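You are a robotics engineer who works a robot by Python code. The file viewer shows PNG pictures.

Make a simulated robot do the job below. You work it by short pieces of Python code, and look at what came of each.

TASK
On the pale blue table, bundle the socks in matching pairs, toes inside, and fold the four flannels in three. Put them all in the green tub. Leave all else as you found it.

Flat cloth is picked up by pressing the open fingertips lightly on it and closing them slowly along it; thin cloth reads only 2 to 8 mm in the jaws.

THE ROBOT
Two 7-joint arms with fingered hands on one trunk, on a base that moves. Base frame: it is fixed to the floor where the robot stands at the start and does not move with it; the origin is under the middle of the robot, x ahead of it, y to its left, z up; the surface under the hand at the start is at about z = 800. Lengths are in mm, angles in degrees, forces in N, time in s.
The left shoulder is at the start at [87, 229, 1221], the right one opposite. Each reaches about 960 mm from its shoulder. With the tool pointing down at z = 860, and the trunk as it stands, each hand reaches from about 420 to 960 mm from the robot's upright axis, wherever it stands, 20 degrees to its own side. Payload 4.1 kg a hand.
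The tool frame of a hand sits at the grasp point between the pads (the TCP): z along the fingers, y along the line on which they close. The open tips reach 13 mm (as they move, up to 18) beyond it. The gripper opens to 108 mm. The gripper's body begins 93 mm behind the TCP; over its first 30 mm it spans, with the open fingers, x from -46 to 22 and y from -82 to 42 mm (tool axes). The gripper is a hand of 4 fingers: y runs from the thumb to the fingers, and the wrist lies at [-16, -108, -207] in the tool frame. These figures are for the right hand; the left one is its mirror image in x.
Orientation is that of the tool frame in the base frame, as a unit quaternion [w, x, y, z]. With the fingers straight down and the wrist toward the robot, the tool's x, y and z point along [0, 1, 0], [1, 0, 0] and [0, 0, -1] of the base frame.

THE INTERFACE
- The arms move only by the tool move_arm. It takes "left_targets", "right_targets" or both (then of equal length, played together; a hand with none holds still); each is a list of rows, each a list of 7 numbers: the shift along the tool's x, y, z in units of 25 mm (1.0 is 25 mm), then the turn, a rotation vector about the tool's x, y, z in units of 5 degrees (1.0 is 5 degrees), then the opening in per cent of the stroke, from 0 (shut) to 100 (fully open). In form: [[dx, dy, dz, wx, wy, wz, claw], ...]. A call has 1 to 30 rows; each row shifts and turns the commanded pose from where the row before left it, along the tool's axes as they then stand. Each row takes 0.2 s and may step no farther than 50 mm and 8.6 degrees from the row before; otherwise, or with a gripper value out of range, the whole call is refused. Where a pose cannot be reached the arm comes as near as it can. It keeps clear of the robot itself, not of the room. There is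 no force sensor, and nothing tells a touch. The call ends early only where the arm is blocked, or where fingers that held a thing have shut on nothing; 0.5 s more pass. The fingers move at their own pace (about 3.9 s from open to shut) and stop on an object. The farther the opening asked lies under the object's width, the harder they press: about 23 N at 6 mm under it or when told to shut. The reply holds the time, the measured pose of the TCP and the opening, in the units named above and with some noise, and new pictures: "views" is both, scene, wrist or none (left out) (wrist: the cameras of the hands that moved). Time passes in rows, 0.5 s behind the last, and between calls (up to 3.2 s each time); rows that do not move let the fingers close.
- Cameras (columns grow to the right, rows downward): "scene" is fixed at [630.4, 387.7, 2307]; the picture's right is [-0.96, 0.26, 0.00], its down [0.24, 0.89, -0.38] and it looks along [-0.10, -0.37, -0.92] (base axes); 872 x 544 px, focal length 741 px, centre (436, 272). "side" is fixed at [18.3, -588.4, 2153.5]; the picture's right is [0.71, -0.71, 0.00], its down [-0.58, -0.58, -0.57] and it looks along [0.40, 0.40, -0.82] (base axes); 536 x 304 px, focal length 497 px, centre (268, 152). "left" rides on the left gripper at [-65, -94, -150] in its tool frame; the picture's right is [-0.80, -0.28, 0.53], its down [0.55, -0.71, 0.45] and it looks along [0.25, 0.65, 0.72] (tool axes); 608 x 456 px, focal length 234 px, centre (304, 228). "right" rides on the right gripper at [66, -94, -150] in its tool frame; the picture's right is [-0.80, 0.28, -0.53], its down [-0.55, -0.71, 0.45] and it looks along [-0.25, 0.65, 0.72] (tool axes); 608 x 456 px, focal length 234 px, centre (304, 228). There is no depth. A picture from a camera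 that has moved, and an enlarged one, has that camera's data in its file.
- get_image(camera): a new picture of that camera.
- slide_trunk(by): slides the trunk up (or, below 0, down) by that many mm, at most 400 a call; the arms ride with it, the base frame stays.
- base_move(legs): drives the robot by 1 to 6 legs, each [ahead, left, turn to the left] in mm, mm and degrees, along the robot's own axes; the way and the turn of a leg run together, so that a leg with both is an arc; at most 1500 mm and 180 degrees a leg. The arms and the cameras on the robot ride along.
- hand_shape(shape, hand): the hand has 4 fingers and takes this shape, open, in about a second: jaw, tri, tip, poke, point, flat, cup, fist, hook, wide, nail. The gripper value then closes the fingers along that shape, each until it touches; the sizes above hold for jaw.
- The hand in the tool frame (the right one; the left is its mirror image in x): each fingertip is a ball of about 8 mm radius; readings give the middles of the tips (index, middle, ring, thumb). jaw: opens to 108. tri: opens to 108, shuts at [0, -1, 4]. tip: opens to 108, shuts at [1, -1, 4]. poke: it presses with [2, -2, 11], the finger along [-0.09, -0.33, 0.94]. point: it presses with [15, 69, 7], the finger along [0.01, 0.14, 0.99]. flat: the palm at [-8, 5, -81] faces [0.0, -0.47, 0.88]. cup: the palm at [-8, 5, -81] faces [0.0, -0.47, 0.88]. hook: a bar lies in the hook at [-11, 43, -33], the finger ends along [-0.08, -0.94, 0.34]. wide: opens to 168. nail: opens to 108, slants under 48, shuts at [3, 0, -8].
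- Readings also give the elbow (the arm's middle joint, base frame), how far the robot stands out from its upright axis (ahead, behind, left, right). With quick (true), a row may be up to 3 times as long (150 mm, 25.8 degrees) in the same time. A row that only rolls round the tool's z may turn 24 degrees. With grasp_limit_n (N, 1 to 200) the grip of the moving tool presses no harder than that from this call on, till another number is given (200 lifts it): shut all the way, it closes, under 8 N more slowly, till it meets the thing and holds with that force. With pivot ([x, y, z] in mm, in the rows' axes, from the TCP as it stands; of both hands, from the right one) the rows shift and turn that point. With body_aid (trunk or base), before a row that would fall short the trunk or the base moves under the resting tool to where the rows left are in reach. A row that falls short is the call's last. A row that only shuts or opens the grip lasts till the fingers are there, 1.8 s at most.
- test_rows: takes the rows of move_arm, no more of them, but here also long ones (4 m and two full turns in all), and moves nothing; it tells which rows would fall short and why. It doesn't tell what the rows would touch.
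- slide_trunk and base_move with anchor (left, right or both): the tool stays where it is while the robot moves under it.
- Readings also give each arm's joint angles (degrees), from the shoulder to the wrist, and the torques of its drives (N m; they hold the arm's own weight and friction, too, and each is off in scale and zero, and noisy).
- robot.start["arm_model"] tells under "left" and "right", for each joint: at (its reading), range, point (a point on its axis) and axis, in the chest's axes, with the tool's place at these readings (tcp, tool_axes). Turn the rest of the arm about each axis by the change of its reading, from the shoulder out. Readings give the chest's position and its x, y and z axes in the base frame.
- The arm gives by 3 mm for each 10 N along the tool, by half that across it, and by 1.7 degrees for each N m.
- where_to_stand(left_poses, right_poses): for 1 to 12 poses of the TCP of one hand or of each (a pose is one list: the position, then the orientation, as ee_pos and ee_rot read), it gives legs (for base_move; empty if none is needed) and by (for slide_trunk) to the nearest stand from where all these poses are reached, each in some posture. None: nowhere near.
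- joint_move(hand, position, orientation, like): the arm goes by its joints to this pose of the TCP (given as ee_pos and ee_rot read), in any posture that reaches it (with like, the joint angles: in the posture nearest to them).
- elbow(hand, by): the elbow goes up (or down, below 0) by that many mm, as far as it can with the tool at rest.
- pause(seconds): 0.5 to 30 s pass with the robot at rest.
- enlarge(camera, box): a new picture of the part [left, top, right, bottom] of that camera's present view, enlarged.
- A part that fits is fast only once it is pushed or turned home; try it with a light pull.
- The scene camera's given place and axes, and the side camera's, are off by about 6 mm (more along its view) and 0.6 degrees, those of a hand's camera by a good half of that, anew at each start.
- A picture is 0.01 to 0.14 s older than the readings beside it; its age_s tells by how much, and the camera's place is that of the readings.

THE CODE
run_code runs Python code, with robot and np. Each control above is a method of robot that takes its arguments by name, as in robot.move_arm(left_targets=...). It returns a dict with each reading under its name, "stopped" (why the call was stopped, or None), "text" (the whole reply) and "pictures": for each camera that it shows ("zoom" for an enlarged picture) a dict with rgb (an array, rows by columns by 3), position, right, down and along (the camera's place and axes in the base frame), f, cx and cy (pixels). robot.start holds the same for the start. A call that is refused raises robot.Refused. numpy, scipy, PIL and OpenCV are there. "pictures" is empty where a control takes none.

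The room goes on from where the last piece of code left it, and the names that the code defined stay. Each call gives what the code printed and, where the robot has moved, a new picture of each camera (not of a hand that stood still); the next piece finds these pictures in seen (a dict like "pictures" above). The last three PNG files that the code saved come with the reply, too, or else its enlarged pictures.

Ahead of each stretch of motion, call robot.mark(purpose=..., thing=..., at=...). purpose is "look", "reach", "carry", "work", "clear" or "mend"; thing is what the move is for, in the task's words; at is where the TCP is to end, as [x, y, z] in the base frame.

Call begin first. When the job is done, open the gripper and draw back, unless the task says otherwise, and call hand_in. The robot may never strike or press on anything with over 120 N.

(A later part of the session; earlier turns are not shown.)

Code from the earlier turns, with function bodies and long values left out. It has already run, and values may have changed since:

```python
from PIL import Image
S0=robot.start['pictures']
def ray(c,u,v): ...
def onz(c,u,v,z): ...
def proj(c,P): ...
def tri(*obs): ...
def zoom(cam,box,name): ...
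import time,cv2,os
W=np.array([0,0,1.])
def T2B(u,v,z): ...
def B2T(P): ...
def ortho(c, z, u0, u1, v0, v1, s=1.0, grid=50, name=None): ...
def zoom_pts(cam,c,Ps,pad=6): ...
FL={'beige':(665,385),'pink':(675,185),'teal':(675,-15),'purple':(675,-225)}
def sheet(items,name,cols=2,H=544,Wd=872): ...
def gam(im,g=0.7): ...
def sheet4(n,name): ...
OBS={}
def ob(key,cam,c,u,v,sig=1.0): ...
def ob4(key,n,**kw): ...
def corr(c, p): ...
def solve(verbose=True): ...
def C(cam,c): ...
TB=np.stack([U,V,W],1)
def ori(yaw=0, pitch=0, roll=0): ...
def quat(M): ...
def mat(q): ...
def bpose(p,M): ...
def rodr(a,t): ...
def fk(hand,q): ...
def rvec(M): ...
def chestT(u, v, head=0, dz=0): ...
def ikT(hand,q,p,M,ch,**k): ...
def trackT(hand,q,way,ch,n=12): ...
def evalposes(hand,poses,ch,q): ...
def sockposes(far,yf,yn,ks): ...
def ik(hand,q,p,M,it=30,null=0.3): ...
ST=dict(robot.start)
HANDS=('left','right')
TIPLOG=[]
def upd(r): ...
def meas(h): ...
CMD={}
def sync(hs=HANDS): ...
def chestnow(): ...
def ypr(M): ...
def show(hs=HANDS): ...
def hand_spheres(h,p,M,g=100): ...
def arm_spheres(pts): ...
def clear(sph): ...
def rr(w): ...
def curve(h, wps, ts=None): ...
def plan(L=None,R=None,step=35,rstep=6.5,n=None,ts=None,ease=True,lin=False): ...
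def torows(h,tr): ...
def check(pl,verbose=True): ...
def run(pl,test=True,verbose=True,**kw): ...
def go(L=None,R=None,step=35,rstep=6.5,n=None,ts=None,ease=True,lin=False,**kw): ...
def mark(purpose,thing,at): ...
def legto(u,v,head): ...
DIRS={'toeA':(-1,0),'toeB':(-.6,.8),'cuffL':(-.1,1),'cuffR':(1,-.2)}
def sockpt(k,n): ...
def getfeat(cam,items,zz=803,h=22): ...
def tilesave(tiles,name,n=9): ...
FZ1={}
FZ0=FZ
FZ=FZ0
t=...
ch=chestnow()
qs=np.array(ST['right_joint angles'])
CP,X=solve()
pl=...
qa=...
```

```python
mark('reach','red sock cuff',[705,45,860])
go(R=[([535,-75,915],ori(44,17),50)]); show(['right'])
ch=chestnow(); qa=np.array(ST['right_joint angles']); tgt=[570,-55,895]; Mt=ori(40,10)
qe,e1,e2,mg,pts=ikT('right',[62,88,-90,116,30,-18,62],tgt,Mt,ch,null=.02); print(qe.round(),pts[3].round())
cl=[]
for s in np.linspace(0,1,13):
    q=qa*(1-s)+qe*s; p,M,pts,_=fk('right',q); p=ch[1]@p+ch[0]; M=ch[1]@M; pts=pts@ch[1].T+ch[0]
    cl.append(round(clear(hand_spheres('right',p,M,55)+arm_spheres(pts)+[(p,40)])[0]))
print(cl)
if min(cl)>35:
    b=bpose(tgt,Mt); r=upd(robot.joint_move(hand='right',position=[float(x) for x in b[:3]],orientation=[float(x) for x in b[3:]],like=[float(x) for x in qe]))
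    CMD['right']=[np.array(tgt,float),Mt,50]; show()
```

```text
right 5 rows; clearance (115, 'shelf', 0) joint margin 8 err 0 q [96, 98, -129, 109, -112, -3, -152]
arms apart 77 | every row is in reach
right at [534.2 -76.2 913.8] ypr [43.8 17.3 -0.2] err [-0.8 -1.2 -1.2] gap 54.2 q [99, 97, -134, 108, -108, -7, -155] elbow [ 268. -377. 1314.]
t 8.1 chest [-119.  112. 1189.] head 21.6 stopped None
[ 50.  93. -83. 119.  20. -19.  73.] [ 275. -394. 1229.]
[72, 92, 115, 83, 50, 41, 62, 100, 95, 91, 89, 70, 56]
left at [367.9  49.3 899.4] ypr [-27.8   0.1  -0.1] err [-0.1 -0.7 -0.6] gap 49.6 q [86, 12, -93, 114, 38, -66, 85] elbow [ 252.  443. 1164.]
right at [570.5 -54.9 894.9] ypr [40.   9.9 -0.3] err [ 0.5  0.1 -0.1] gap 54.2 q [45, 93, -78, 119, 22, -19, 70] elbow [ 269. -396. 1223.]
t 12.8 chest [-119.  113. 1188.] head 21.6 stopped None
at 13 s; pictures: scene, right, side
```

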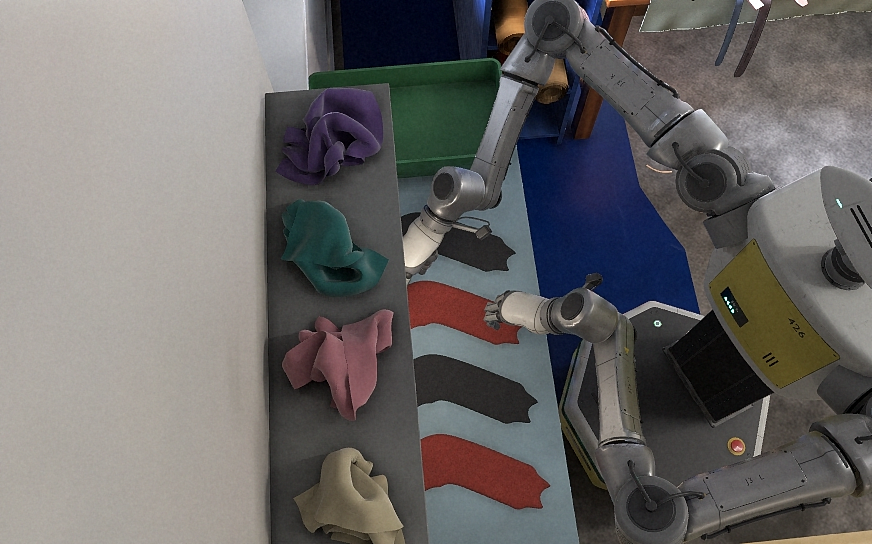

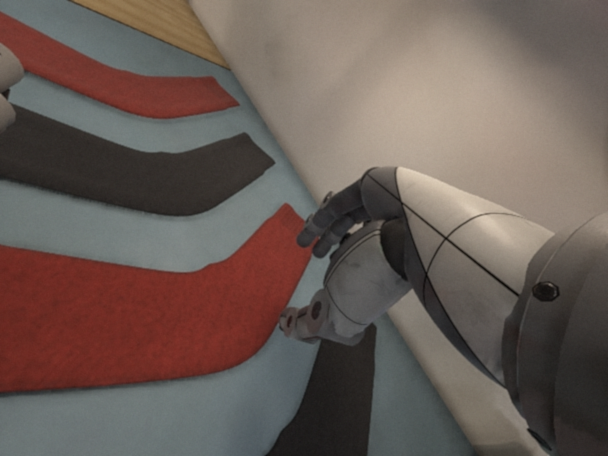

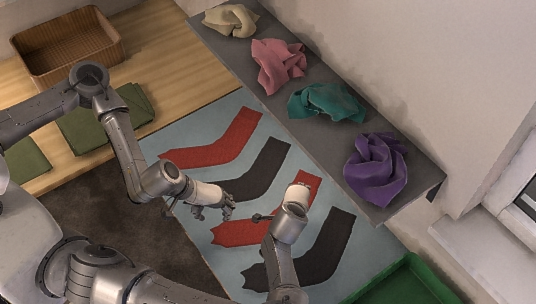

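```python
def tips(h,p,M,gap):
    s=1 if h=='right' else -1; o=gap/2+8
    return [np.array(p,float)+M@np.array(a) for a in ([8.5*s,o,4],[-10*s,o,4],[-27.5*s,o,0],[(1-8*gap/108)*s,-o,3])]
def mk(im,P,u1,v1,s,col=(0,255,0),r=8):
    for p in P: cv2.circle(im,(int((v1-p[1])*s),int((u1-p[0])*s)),max(1,int(r*s)),col,1)
def dirv(a): return np.array([np.cos(np.radians(a)),np.sin(np.radians(a)),0])
gL=np.array([388,27,812.5]); gR=np.array([727.5,47.7,812.5])-dirv(30)*36+dirv(120)*4
ims=[]
for c in (C('right',S0['right']),C('left',S0['left'])):
    im=ortho(c,802,310,780,-130,130,2,grid=20); mk(im,tips('left',gL,ori(-25),46)+tips('right',gR,ori(30),46),780,130,2); ims.append(im)
Image.fromarray(gam(np.hstack(ims))).save('o1.png')
```

```text
at 13 s; pictures: o1.png
```

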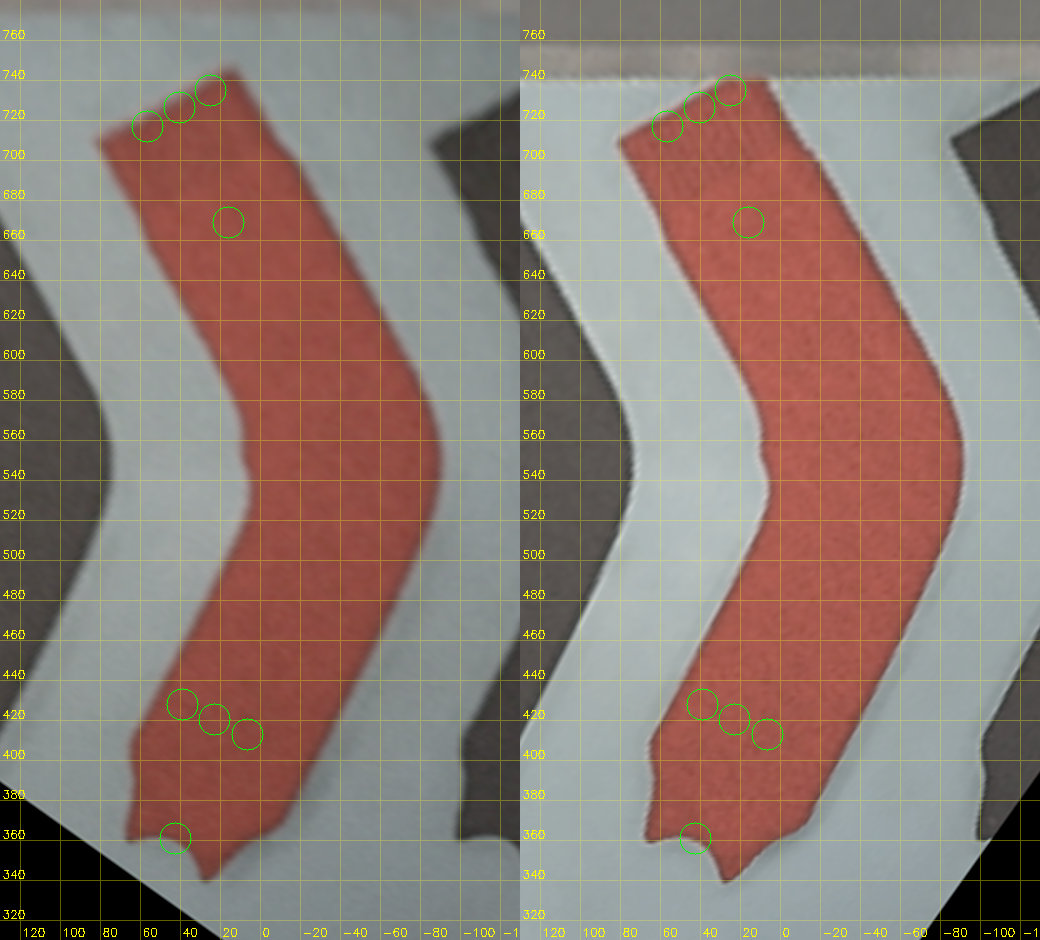

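```python
gL=np.array([392,17,812.5]); up=lambda p,d:np.array(p,float)+[0,0,d]
mark('reach','red sock',gL)
go(L=[(up(gL,50)+[-5,8,0],ori(-25),42),(up(gL,12),ori(-25),42),(gL,)],R=[(up(gR,35)+[-25,-20,0],ori(32,2),42),(up(gR,12),ori(30),42),(gR,)],ts=[4,2,2.5],n=10); show()
print(ST['left_fingertips'],ST['right_fingertips'],ST['left_joint torques'],ST['right_joint torques'])
def handzoom(h,name=None,half=60,d=(0,0,8)):
    p,M=meas(h); c=C(h,robot.get_image(camera=h)['pictures'][h]); ctr=TB@(p+M@np.array(d,float))
    z=zoom_pts(h,c,[ctr+c['right']*a*half+c['down']*b*half*.75 for a in(-1,1) for b in(-1,1)],pad=0)
    if name: Image.fromarray(gam(z['rgb'])).save(name)
    return z
def hz(name='z1.png',half=70,hs=HANDS):
    zs=[handzoom(h,half=half) for h in hs]; sheet([gam(z['rgb']) for z in zs],name,H=456,Wd=608,cols=len(zs)); return zs
hz()
```

```text
left 10 rows; clearance (37, 'table', 9) joint margin 27 err 0 q [74, 4, -94, 100, 30, -66, 80]
right 10 rows; clearance (38, 'table', 9) joint margin 26 err 0 q [57, 64, -80, 91, 50, -36, 52]
arms apart 68 | every row is in reach
left at [391.8  16.  813.7] ypr [-25.    0.4  -0.1] err [-0.2 -1.   1.2] gap 45.7 q [79, 3, -99, 100, 31, -62, 86] elbow [ 247.  398. 1100.]
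right at [694.7  33.3 814.3] ypr [30.   0.2 -0. ] err [0.3 0.1 1.8] gap 45.2 q [63, 66, -90, 90, 49, -30, 58] elbow [ 387. -262. 1160.]
t 15.3 chest [-119.  113. 1189.] head 21.6 stopped None
[[-9.5, 29.8, 3.9], [10.2, 29.4, 4.1], [27.2, 30.9, 0.2], [3.0, -30.8, 4.0]] [[8.2, 30.5, 4.0], [-10.0, 30.0, 4.9], [-27.7, 30.4, -0.5], [-2.8, -31.4, 2.7]] [17.86, 2.14, 8.17, -0.39, -1.07, 0.11, -0.15] [20.86, 9.82, 6.31, -0.96, -0.73, 0.14, -0.04]
at 15 s; pictures: scene, right, left, side, z1.png
```

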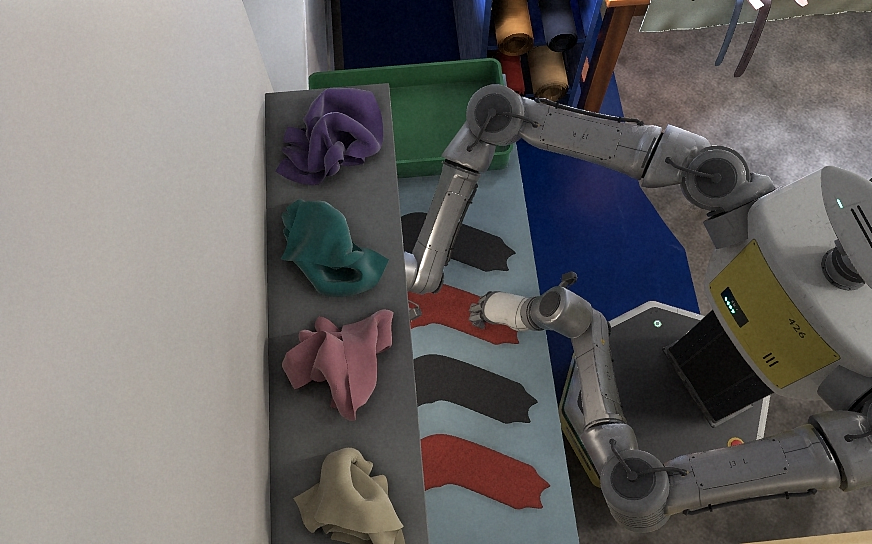

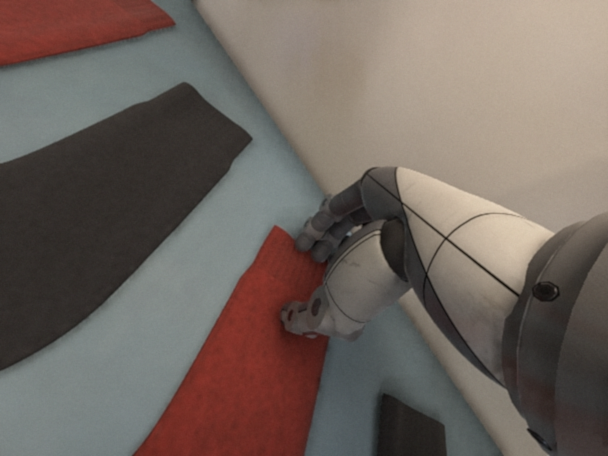

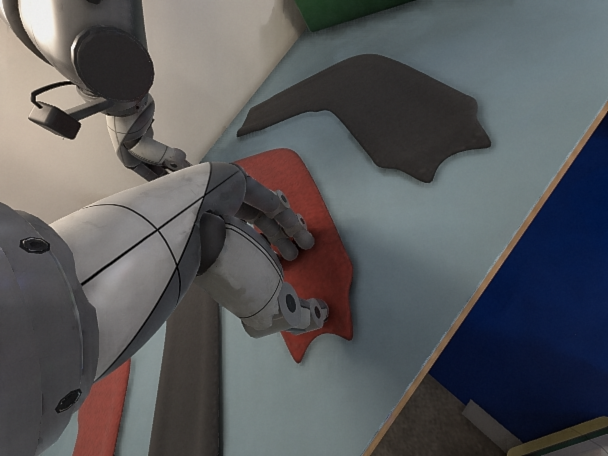

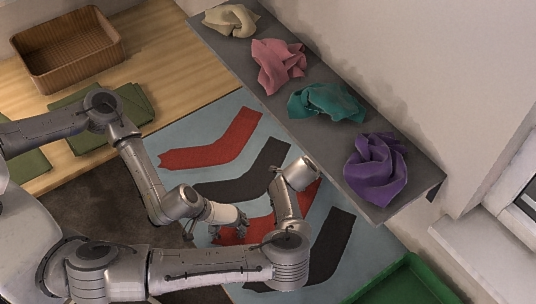

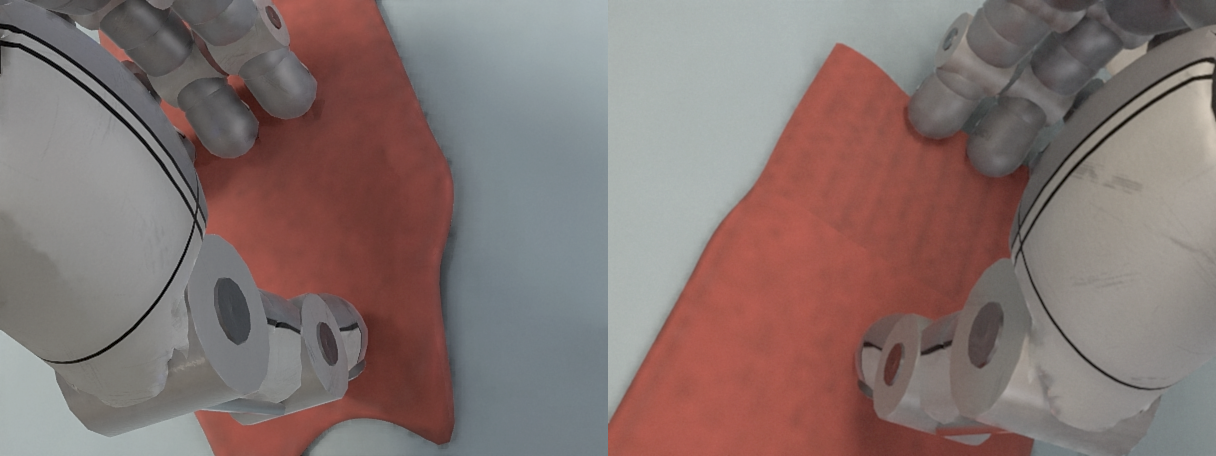

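```python
def pinchplan(spec,dz=0):
    # spec: hand -> share of the closing travel by which the TCP moves along tool y (+1: fingers stay, -1: thumb stays)
    g0=max(CMD[h][2] for h in spec); N=int(np.ceil(g0/5.0)); out={}
    for h,k in spec.items():
        p,M,g=CMD[h]; tr=[]
        for i in range(1,N+1):
            gi=g*(1-i/N); y=M[:,1].copy(); y[2]=0; y/=np.linalg.norm(y)
            tr.append((p+y*k*min(g-gi,g-4)*1.08/2+W*dz*i/N,M,gi if gi>=9 else 0))
        tr.append(tr[-1]); out[h]=tr
    return out
mark('reach','red sock',gL)
run(pinchplan({'left':1,'right':-1})); show(); print(ST['left_fingertips'],ST['right_fingertips']); hz()
```

```text
left 10 rows; clearance (37, 'table', 0) joint margin 25 err 0 q [73, 2, -92, 96, 31, -65, 76]
right 10 rows; clearance (38, 'table', 9) joint margin 49 err 0 q [55, 67, -78, 95, 47, -37, 54]
arms apart 83 | every row is in reach
left at [409.7   6.8 814.2] ypr [-25.1   0.4  -0.3] err [-0.8 -1.6  1.7] gap 6.1 q [80, 2, -98, 95, 33, -60, 84] elbow [ 249.  386. 1101.]
right at [676.3  22.5 813.4] ypr [30.  -0.1 -0.1] err [-0.3 -0.4  0.9] gap 5.4 q [62, 69, -91, 94, 45, -31, 62] elbow [ 379. -278. 1164.]
t 17.8 chest [-119.  113. 1189.] head 21.6 stopped None
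[[-8.0, 13.3, 4.7], [10.0, 7.0, 2.4], [27.8, 5.7, 0.7], [-2.2, -0.7, -1.3]] [[11.3, 9.1, 4.1], [-9.5, 4.2, 1.1], [-27.3, 5.5, 0.2], [3.9, 3.7, -2.8]]
at 18 s; pictures: scene, right, left, side, z1.png
```

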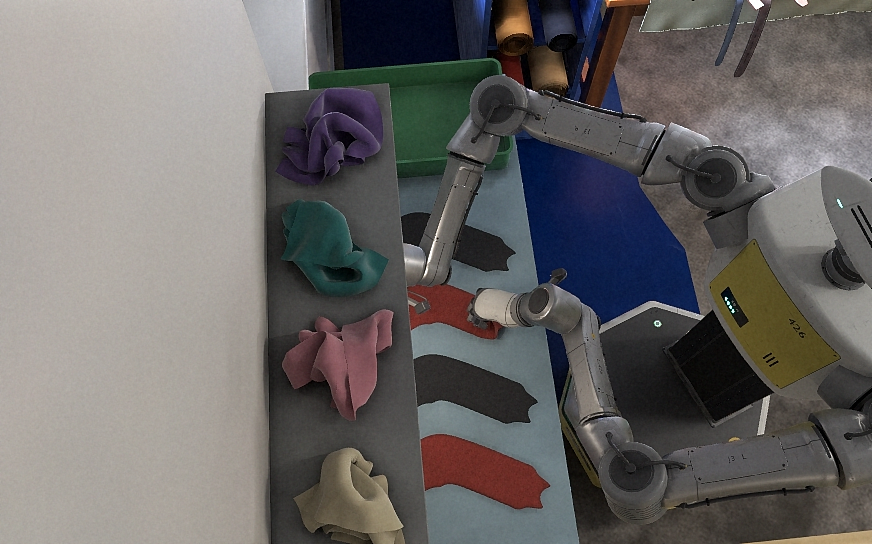

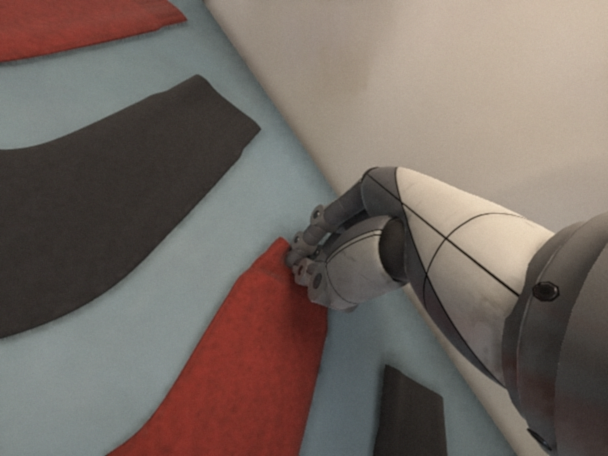

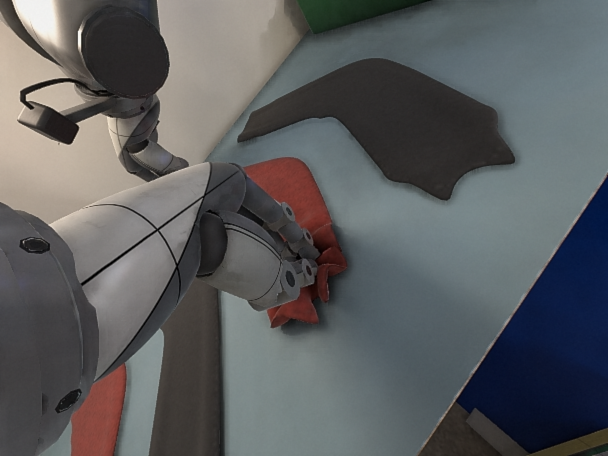

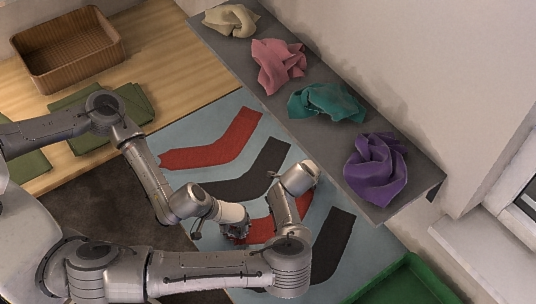

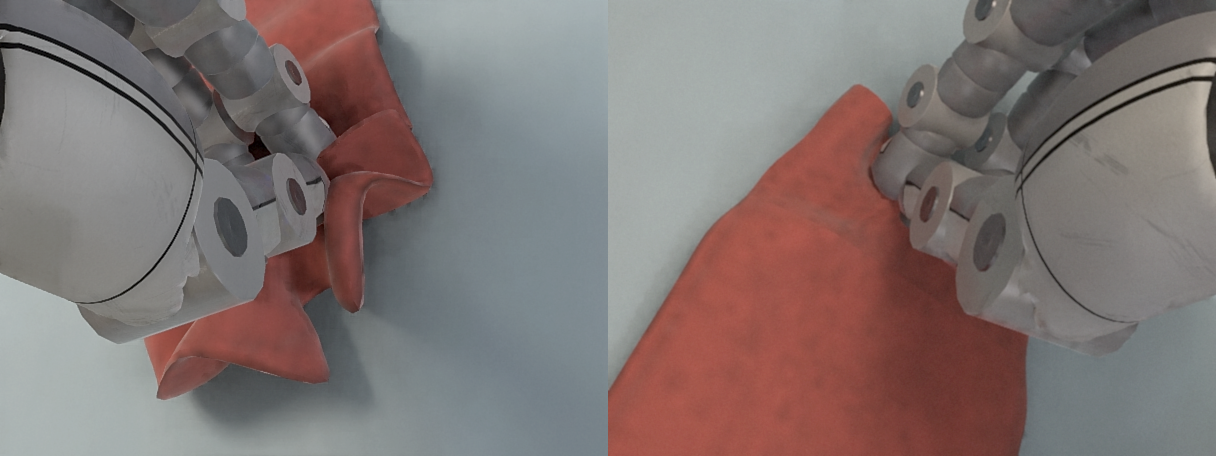

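```python
mark('carry','red sock',[410,337,817])
pL,pR=CMD['left'][0].copy(),CMD['right'][0].copy()
go(L=[(pL+[2,-3,32],)],R=[(pR+[-2,-3,32],ori(30,4))],n=5); show(); print(ST['left_fingertips'],ST['right_fingertips']); hz(half=90)
```

```text
left 5 rows; clearance (41, 'table', 0) joint margin 26 err 0 q [79, 3, -92, 98, 35, -65, 79]
right 5 rows; clearance (41, 'table', 0) joint margin 45 err 0 q [57, 71, -82, 99, 41, -34, 62]
arms apart 68 | every row is in reach
left at [412.5   4.8 844.2] ypr [-25.    0.1  -0.2] err [-0.1 -0.5 -0.3] gap 0.2 q [83, 2, -96, 97, 37, -62, 84] elbow [ 255.  386. 1125.]
right at [674.1  19.6 844.2] ypr [29.9  3.9  0. ] err [-0.4 -0.3 -0.3] gap 0.0 q [60, 72, -87, 99, 39, -31, 66] elbow [ 366. -298. 1172.]
t 19.6 chest [-118.  113. 1189.] head 21.6 stopped None
[[-9.3, 10.5, 4.8], [11.3, 1.0, 0.7], [26.9, 3.1, 0.2], [-3.6, 4.5, -2.0]] [[9.2, 10.1, 5.7], [-9.3, 2.5, 2.6], [-27.9, 2.0, -0.1], [2.8, -0.7, 1.1]]
at 20 s; pictures: scene, right, left, side, z1.png
```

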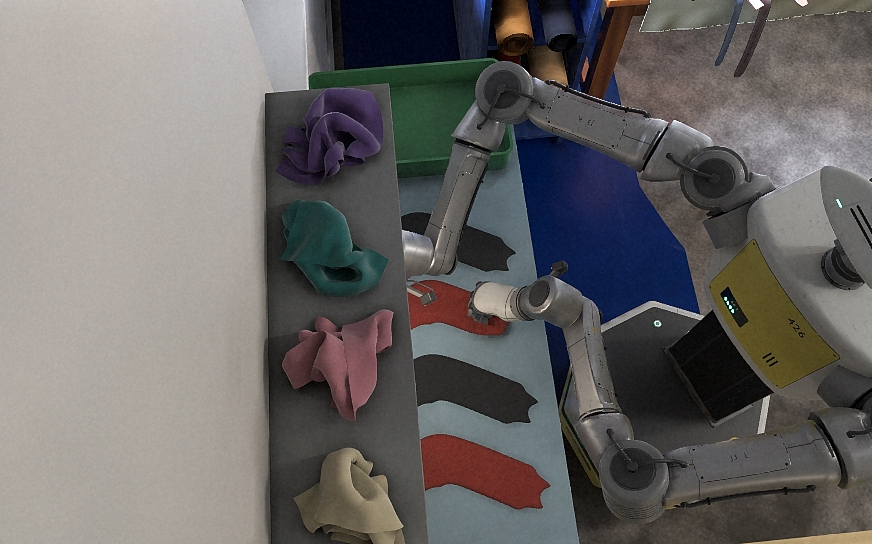

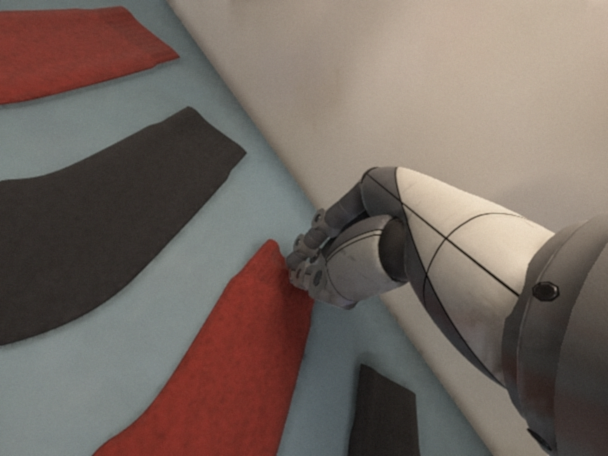

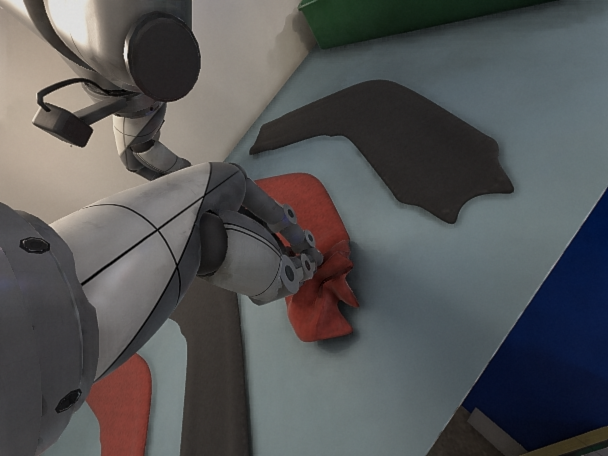

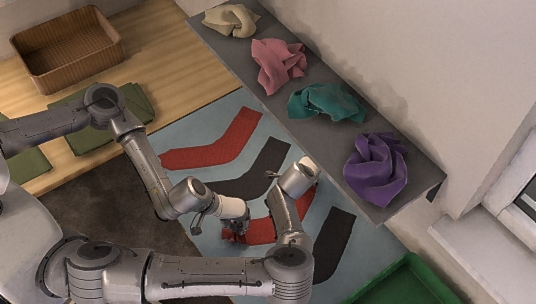

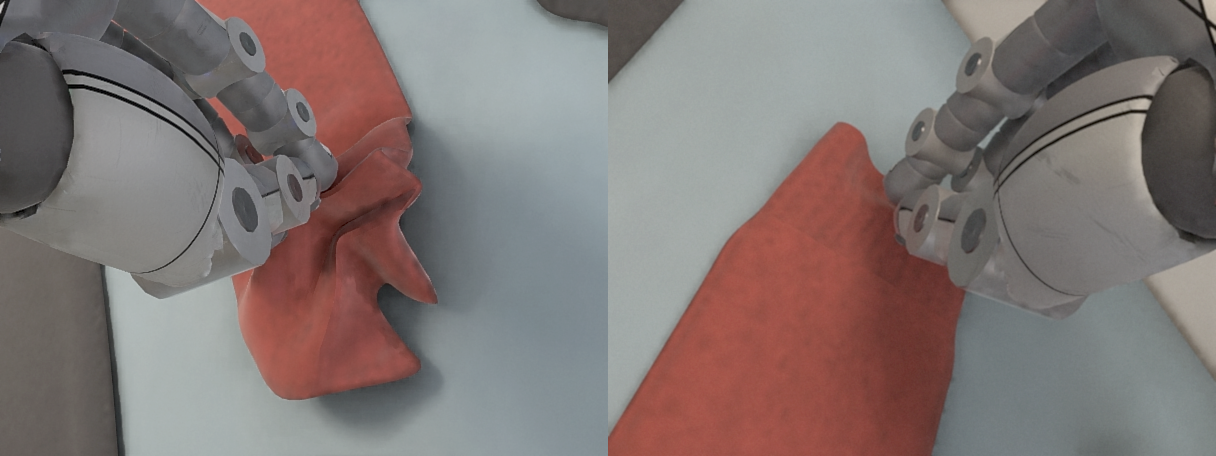

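```python
def fixz(cam,P,half=90):
    c=C(cam,S0[cam]); ctr=TB@np.array(P,float)
    return zoom_pts(cam,c,[ctr+c['right']*a*half+c['down']*b*half*.6 for a in(-1,1) for b in(-1,1)],pad=0)
a=fixz('scene',[430,10,820],130); b=fixz('side',[410,10,820],120); c=fixz('side',[680,20,820],120)
def mosaic(items,name,wmax=1500,g=0.7):
    ims=[gam(z['rgb'] if isinstance(z,dict) else z,g) for z in items]; rows=[[]]; w=0
    for im in ims:
        if w+im.shape[1]>wmax and rows[-1]: rows.append([]); w=0
        rows[-1].append(im); w+=im.shape[1]
    Wd=max(sum(i.shape[1] for i in r) for r in rows); out=np.zeros((sum(max(i.shape[0] for i in r) for r in rows),Wd,3),np.uint8); y=0; offs=[]
    for r in rows:
        x=0
        for i in r: out[y:y+i.shape[0],x:x+i.shape[1]]=i; offs.append((x,y)); x+=i.shape[1]
        y+=max(i.shape[0] for i in r)
    Image.fromarray(out).save(name); return offs
mosaic([a,np.vstack([b['rgb'],c['rgb']])],'z1.png')
```

```text
at 20 s; pictures: z1.png
```

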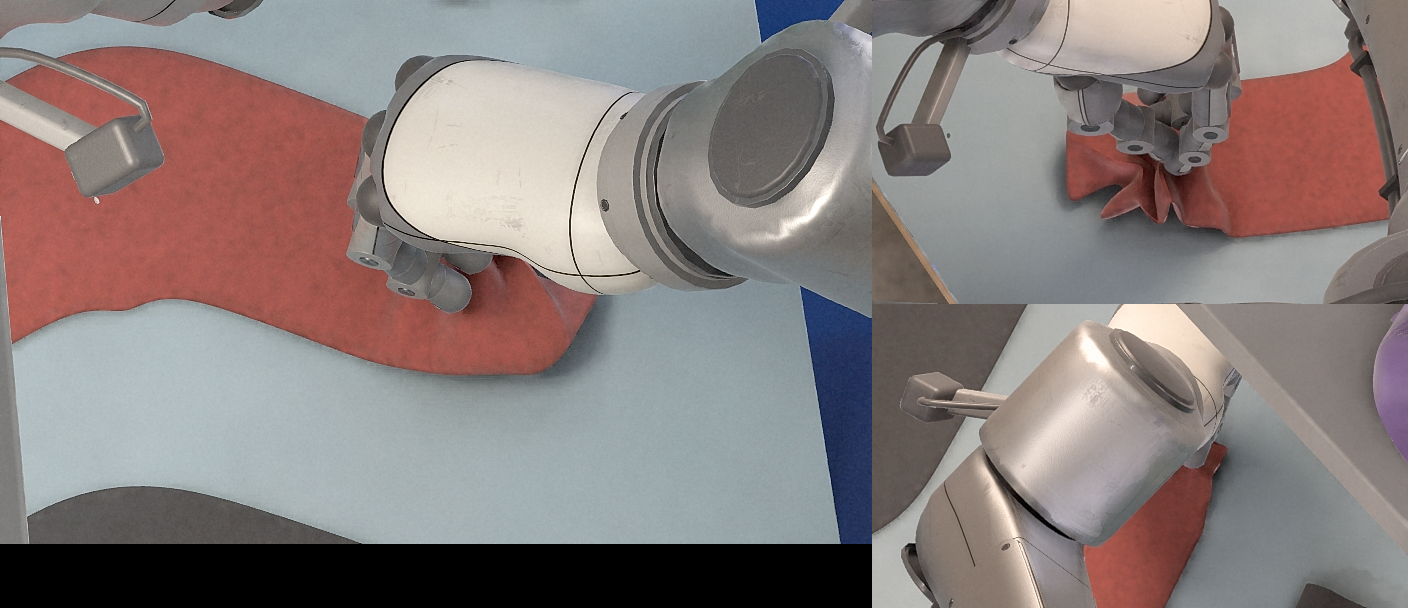

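```python
pl=plan(L=[([405,10,930],ori(-25,0)),([400,110,985],ori(-25,0)),([405,235,965],ori(-25,0))],
        R=[([670,25,930],ori(30,20)),([665,125,985],ori(30,30)),([670,250,965],ori(30,27))],step=30)
run(pl); show()
```

```text
left 13 rows; clearance (83, 'table', 0) joint margin 19 err 0 q [83, 40, -84, 125, 48, -61, 67]
right 13 rows; clearance (36, 'shelf', 6) joint margin 33 err 0 q [58, 49, -66, 100, 11, -53, 77]
arms apart 20 | every row is in reach
STOPPED clock: 20.0
left_ee_pos: [406.7, -63.6, 847.0]
left_ee_rot: [0.002, 0.885, 0.466, -0.001]
left_finger_gap: 0.2
left_shape: jaw
left_fingertips: [[-9.4, 10.9, 5.3], [11.3, -0.1, 0.4], [26.9, 3.1, 0.2], [-3.6, 4.5, -2.0]]
left_joint angles: [83.6, 2.3, -95.6, 97.7, 36.9, -61.9, 84.0]
left_joint torques: [20.96, 3.5, 9.43, -0.52, -1.54, 0.1, -0.2]
left_elbow: [315.0, 339.0, 1127.0]
right_ee_pos: [668.6, -91.1, 846.9]
right_ee_rot: [0.024, 0.57, 0.821, 0.029]
right_finger_gap: 0.0
right_shape: jaw
right_fingertips: [[9.9, 9.6, 5.1], [-9.3, 2.5, 2.6], [-26.3, 4.2, -0.7], [2.8, -0.7, 1.1]]
right_joint angles: [60.5, 72.4, -87.0, 99.3, 38.7, -31.2, 65.8]
right_joint torques: [21.09, 12.0, 8.73, -0.51, -0.88, 0.38, 0.01]
right_elbow: [312.0, -355.0, 1173.0]
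left joints allow a turn about the tool's z of: [40.0, -50.0]
right joints allow a turn about the tool's z of: [150.0, -20.0]
trunk travel left (down, up): [-695.0, 245.0]
robot x, y, heading: [-99.2, 123.1, 12.0]
stands out: [750.0, 290.0, 320.0, 630.0]
chest position: [-98.4, 130.7, 1188.8]
chest axes: [[0.9777, 0.2101, -0.0027], [-0.2101, 0.9777, -0.0056], [0.0014, 0.0061, 1.0]]
stopped in row 1 (right hand): the held thing left the tool; the commanded pose is now the measured one
Traceback (most recent call last):
  File "code28", line 4, in <module>
    run(pl); show()
    ~~~^^^^
  File "code17", line 101, in run
    if r['stopped']: print('STOPPED',r['text']); raise RuntimeError(r['stopped'])
                                                 ^^^^^^^^^^^^^^^^^^^^^^^^^^^^^^^^
RuntimeError: stopped in row 1 (right hand): the held thing left the tool; the commanded pose is now the measured one
at 20 s; pictures: scene, side
```

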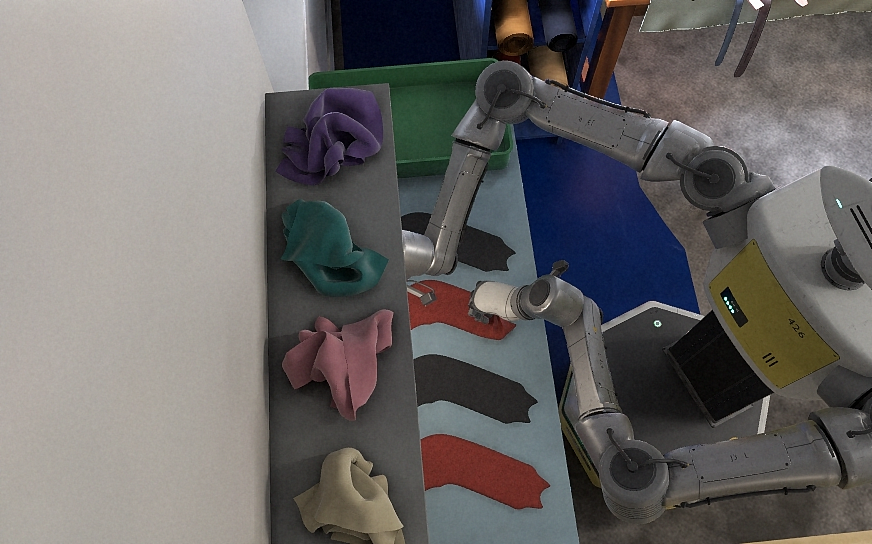

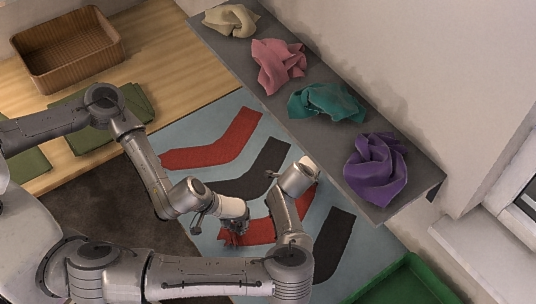

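```python
sync(); 
def look(hs=HANDS,half=90,fix=(),name='z1.png'):
    it=[handzoom(h,half=half) for h in hs]+[fixz(*f) for f in fix]; o=mosaic(it,name); return it,o
it,o=look(fix=[('scene',[430,10,820],130),('side',[410,10,820],120)])
```

```text
at 20 s; pictures: z1.png
```

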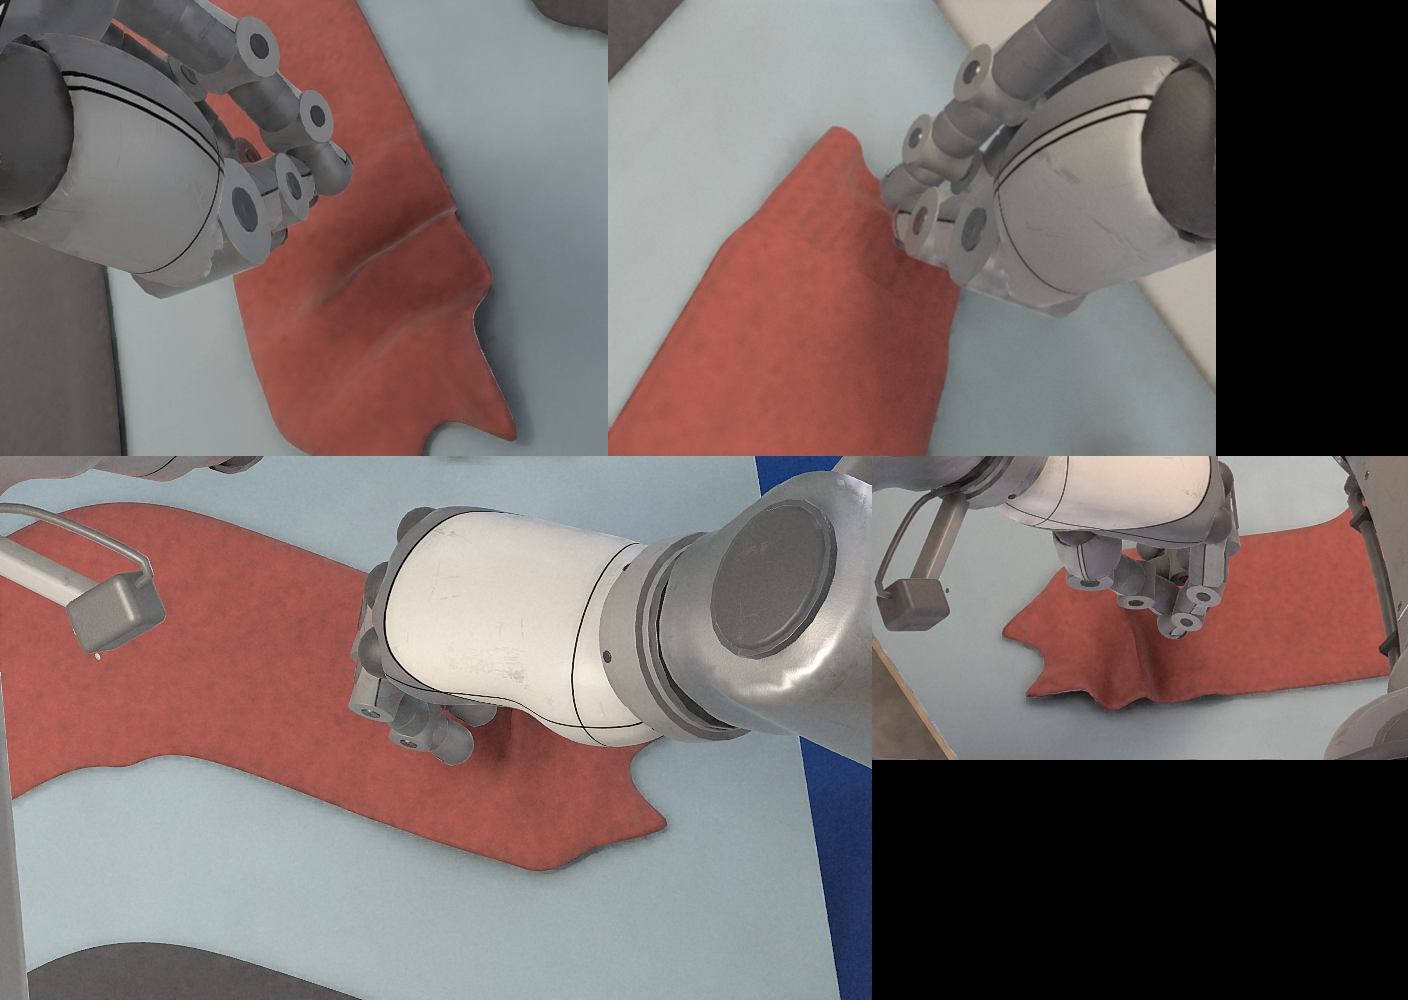

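```python
zr=C('right',it[1]); print(B2T(onz(zr,835-608,127,803)),B2T(onz(zr,835-608,127,825)))
it2=[handzoom('right',half=35,d=(0,0,5)),zoom_pts('left',C('left',robot.get_image(camera='left')['pictures']['left']),[T2B(670+a,20+b,z) for a in(-40,40) for b in(-50,50) for z in(800,860)]),fixz('side',[690,10,820],70),handzoom('left',half=35,d=(0,0,5))]
mosaic(it2,'z1.png',wmax=1250)
```

```text
[700.51835553  66.07655106 803.        ] [682.93625108  61.21154412 825.        ]
at 20 s; pictures: z1.png
```

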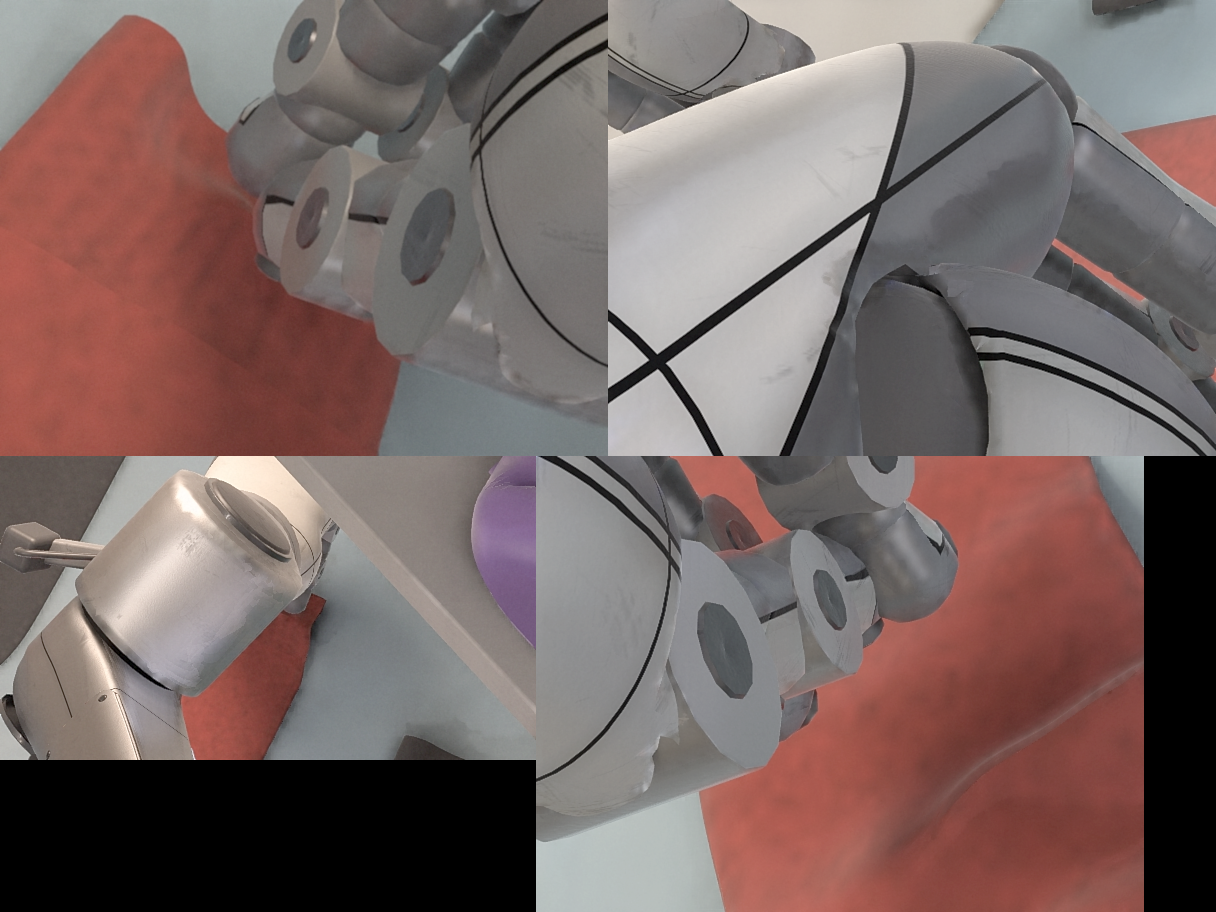

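```python
def pic(cam): return C(cam,robot.get_image(camera=cam)['pictures'][cam])
def top(cams,u0,u1,v0,v1,s=2,z=803,grid=20,marks=(),name='o1.png',g=0.7):
    ims=[]
    for cam in cams:
        c=pic(cam); P=np.array([T2B(u,v,z) for u in(u0,u1) for v in(v0,v1)])
        if ((P-c['position'])@c['along']).min()>30: c=C(cam,zoom_pts(cam,c,P,pad=0))
        im=ortho(c,z,u0,u1,v0,v1,s,grid=0); im=gam(im,g); im=gridon(im,u0,u1,v0,v1,s,grid); mk(im,marks,u1,v1,s); ims.append(im)
    mosaic(ims,name,g=1,wmax=1800); return ims
def gridon(im,u0,u1,v0,v1,s,grid):
    H,Wd=im.shape[:2]; ov=im.copy(); us=np.arange(np.ceil(u0/grid)*grid,u1,grid); vs=np.arange(np.ceil(v0/grid)*grid,v1,grid)
    for u in us: y=int((u1-u)*s); cv2.line(ov,(0,y),(Wd,y),(255,255,0),1)
    for v in vs: x=int((v1-v)*s); cv2.line(ov,(x,0),(x,H),(255,255,0),1)
    im=cv2.addWeighted(ov,.22,im,.78,0)
    for u in us: cv2.putText(im,str(int(u)),(2,int((u1-u)*s)-2),0,.38,(255,255,0),1)
    for v in vs: cv2.putText(im,str(int(v)),(int((v1-v)*s)+2,H-4),0,.38,(255,255,0),1)
    return im
top(['left','scene','side','right'],320,560,-100,110)
```

```text
at 20 s; pictures: o1.png
```

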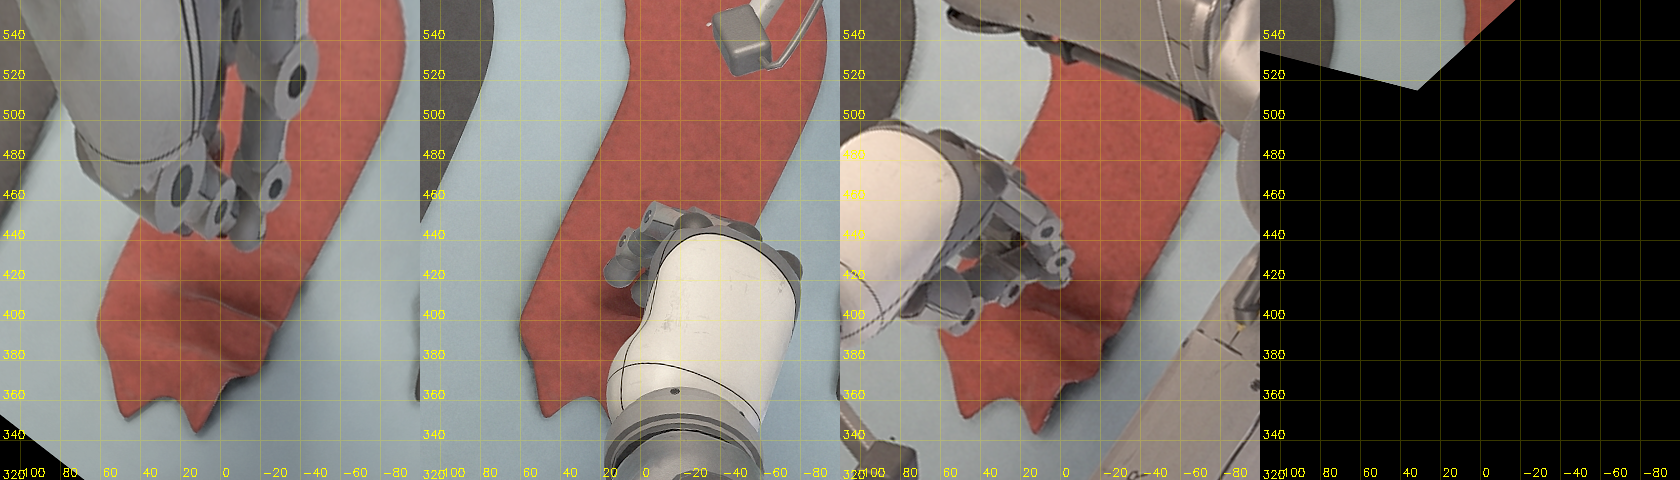

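```python
gL=np.array([392,15,812.5])
mark('mend','red sock toe',gL)
r=upd(robot.hand_shape(shape='tip',hand='left')); CMD['left'][2]=100; print(ST['left_fingertips'],ST['left_finger_gap'],r['stopped'],ST['clock'])
go(L=[(up(gL,14),ori(-25),40),(up(gL,7),ori(-25),40)],n=8); show(); print(ST['left_fingertips']); look(['left'],fix=[('side',[410,10,820],120)])
```

```text
[[-1.5, 54.8, 5.2], [10.5, -4.3, -50.5], [26.9, -9.4, -57.6], [6.3, -57.9, 2.8]] 102.9 None 21.2
left 8 rows; clearance (44, 'table', 7) joint margin 27 err 0 q [75, 4, -94, 101, 31, -67, 81]
arms apart 71 | every row is in reach
left at [392.6  15.1 820. ] ypr [-25.    0.2  -0.1] err [0.6 0.1 0.5] gap 42.7 q [80, 3, -98, 100, 32, -63, 86] elbow [ 248.  398. 1104.]
right at [674.7  19.7 846.6] ypr [29.9  4.3 -0.4] err [ 0.2 -0.2 -0.3] gap 0.0 q [60, 72, -87, 99, 39, -31, 66] elbow [ 366. -299. 1173.]
t 23.3 chest [-119.  113. 1189.] head 21.6 stopped None
[[-1.3, 29.1, 3.9], [9.9, -4.6, -50.6], [26.6, -7.5, -59.8], [1.0, -29.1, 3.7]]
at 23 s; pictures: scene, left, side, z1.png
```

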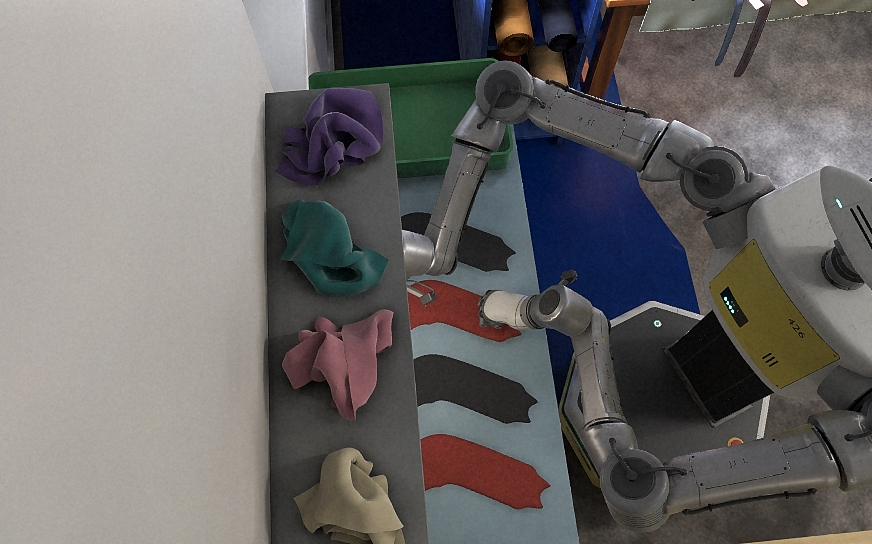

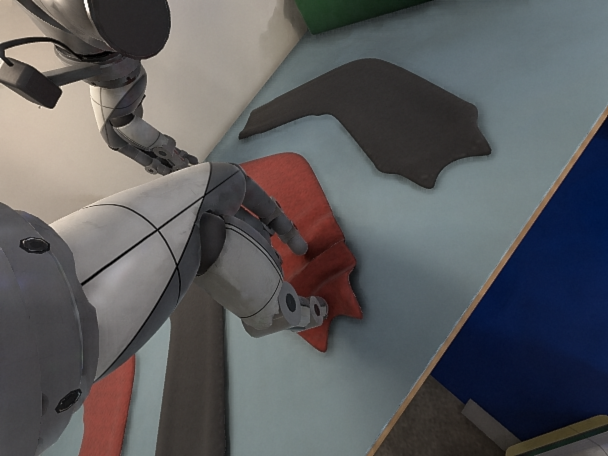

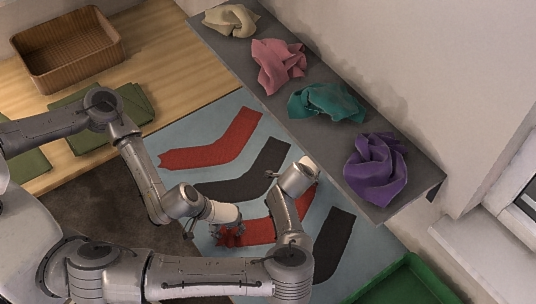

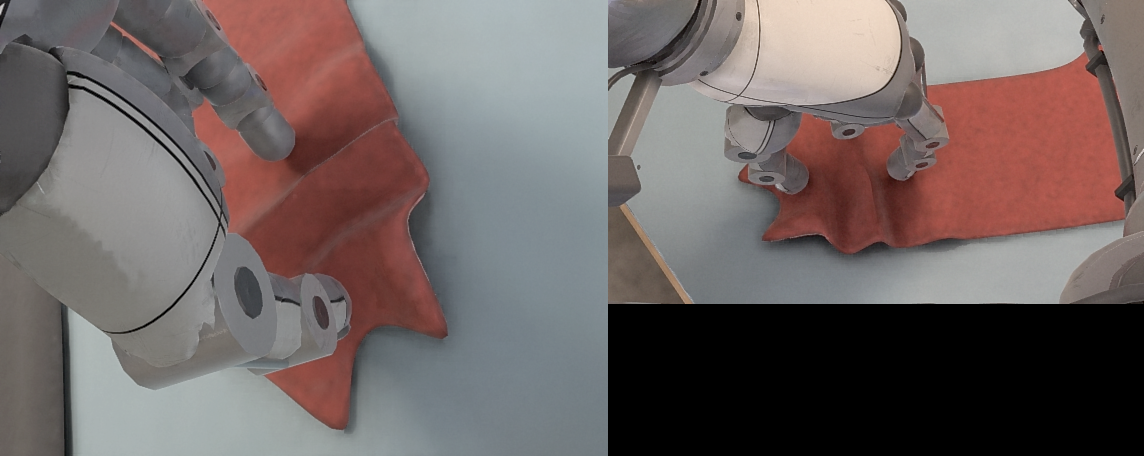

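```python
def cat(*pls):
    return {h:sum((p[h] for p in pls),[]) for h in pls[0]}
class tmp:
    # plan several stretches one after the other without moving
    def __enter__(s): s.c={h:list(CMD[h]) for h in CMD}; s.p=[]; return s
    def add(s,pl):
        s.p.append(pl)
        for h in pl: CMD[h]=list(pl[h][-1])
    def __exit__(s,*a):
        for h in s.c: CMD[h]=s.c[h]
        if a[0] is None: s.pl=cat(*s.p)
with tmp() as t:
    t.add(plan(L=[(gL,)],n=3)); t.add(pinchplan({'left':1}))
run(t.pl,grasp_limit_n=10); show(['left']); print(ST['left_fingertips']); look(['left'],half=60,fix=[('side',[410,10,820],80)])
```

```text
left 12 rows; clearance (38, 'table', 11) joint margin 25 err 0 q [72, 2, -91, 96, 31, -66, 76]
arms apart 80 | every row is in reach
left at [409.7   6.3 812.7] ypr [-25.    0.1  -0.2] err [ 0.1 -0.5  0.2] gap 15.5 q [80, 1, -98, 95, 34, -60, 85] elbow [ 249.  384. 1104.]
t 26.2 chest [-119.  113. 1188.] head 21.6 stopped None
[[-1.9, 8.9, 1.8], [8.8, -2.9, -63.1], [27.2, -3.9, -70.2], [-0.1, -9.1, 0.5]]
at 26 s; pictures: scene, left, side, z1.png
```

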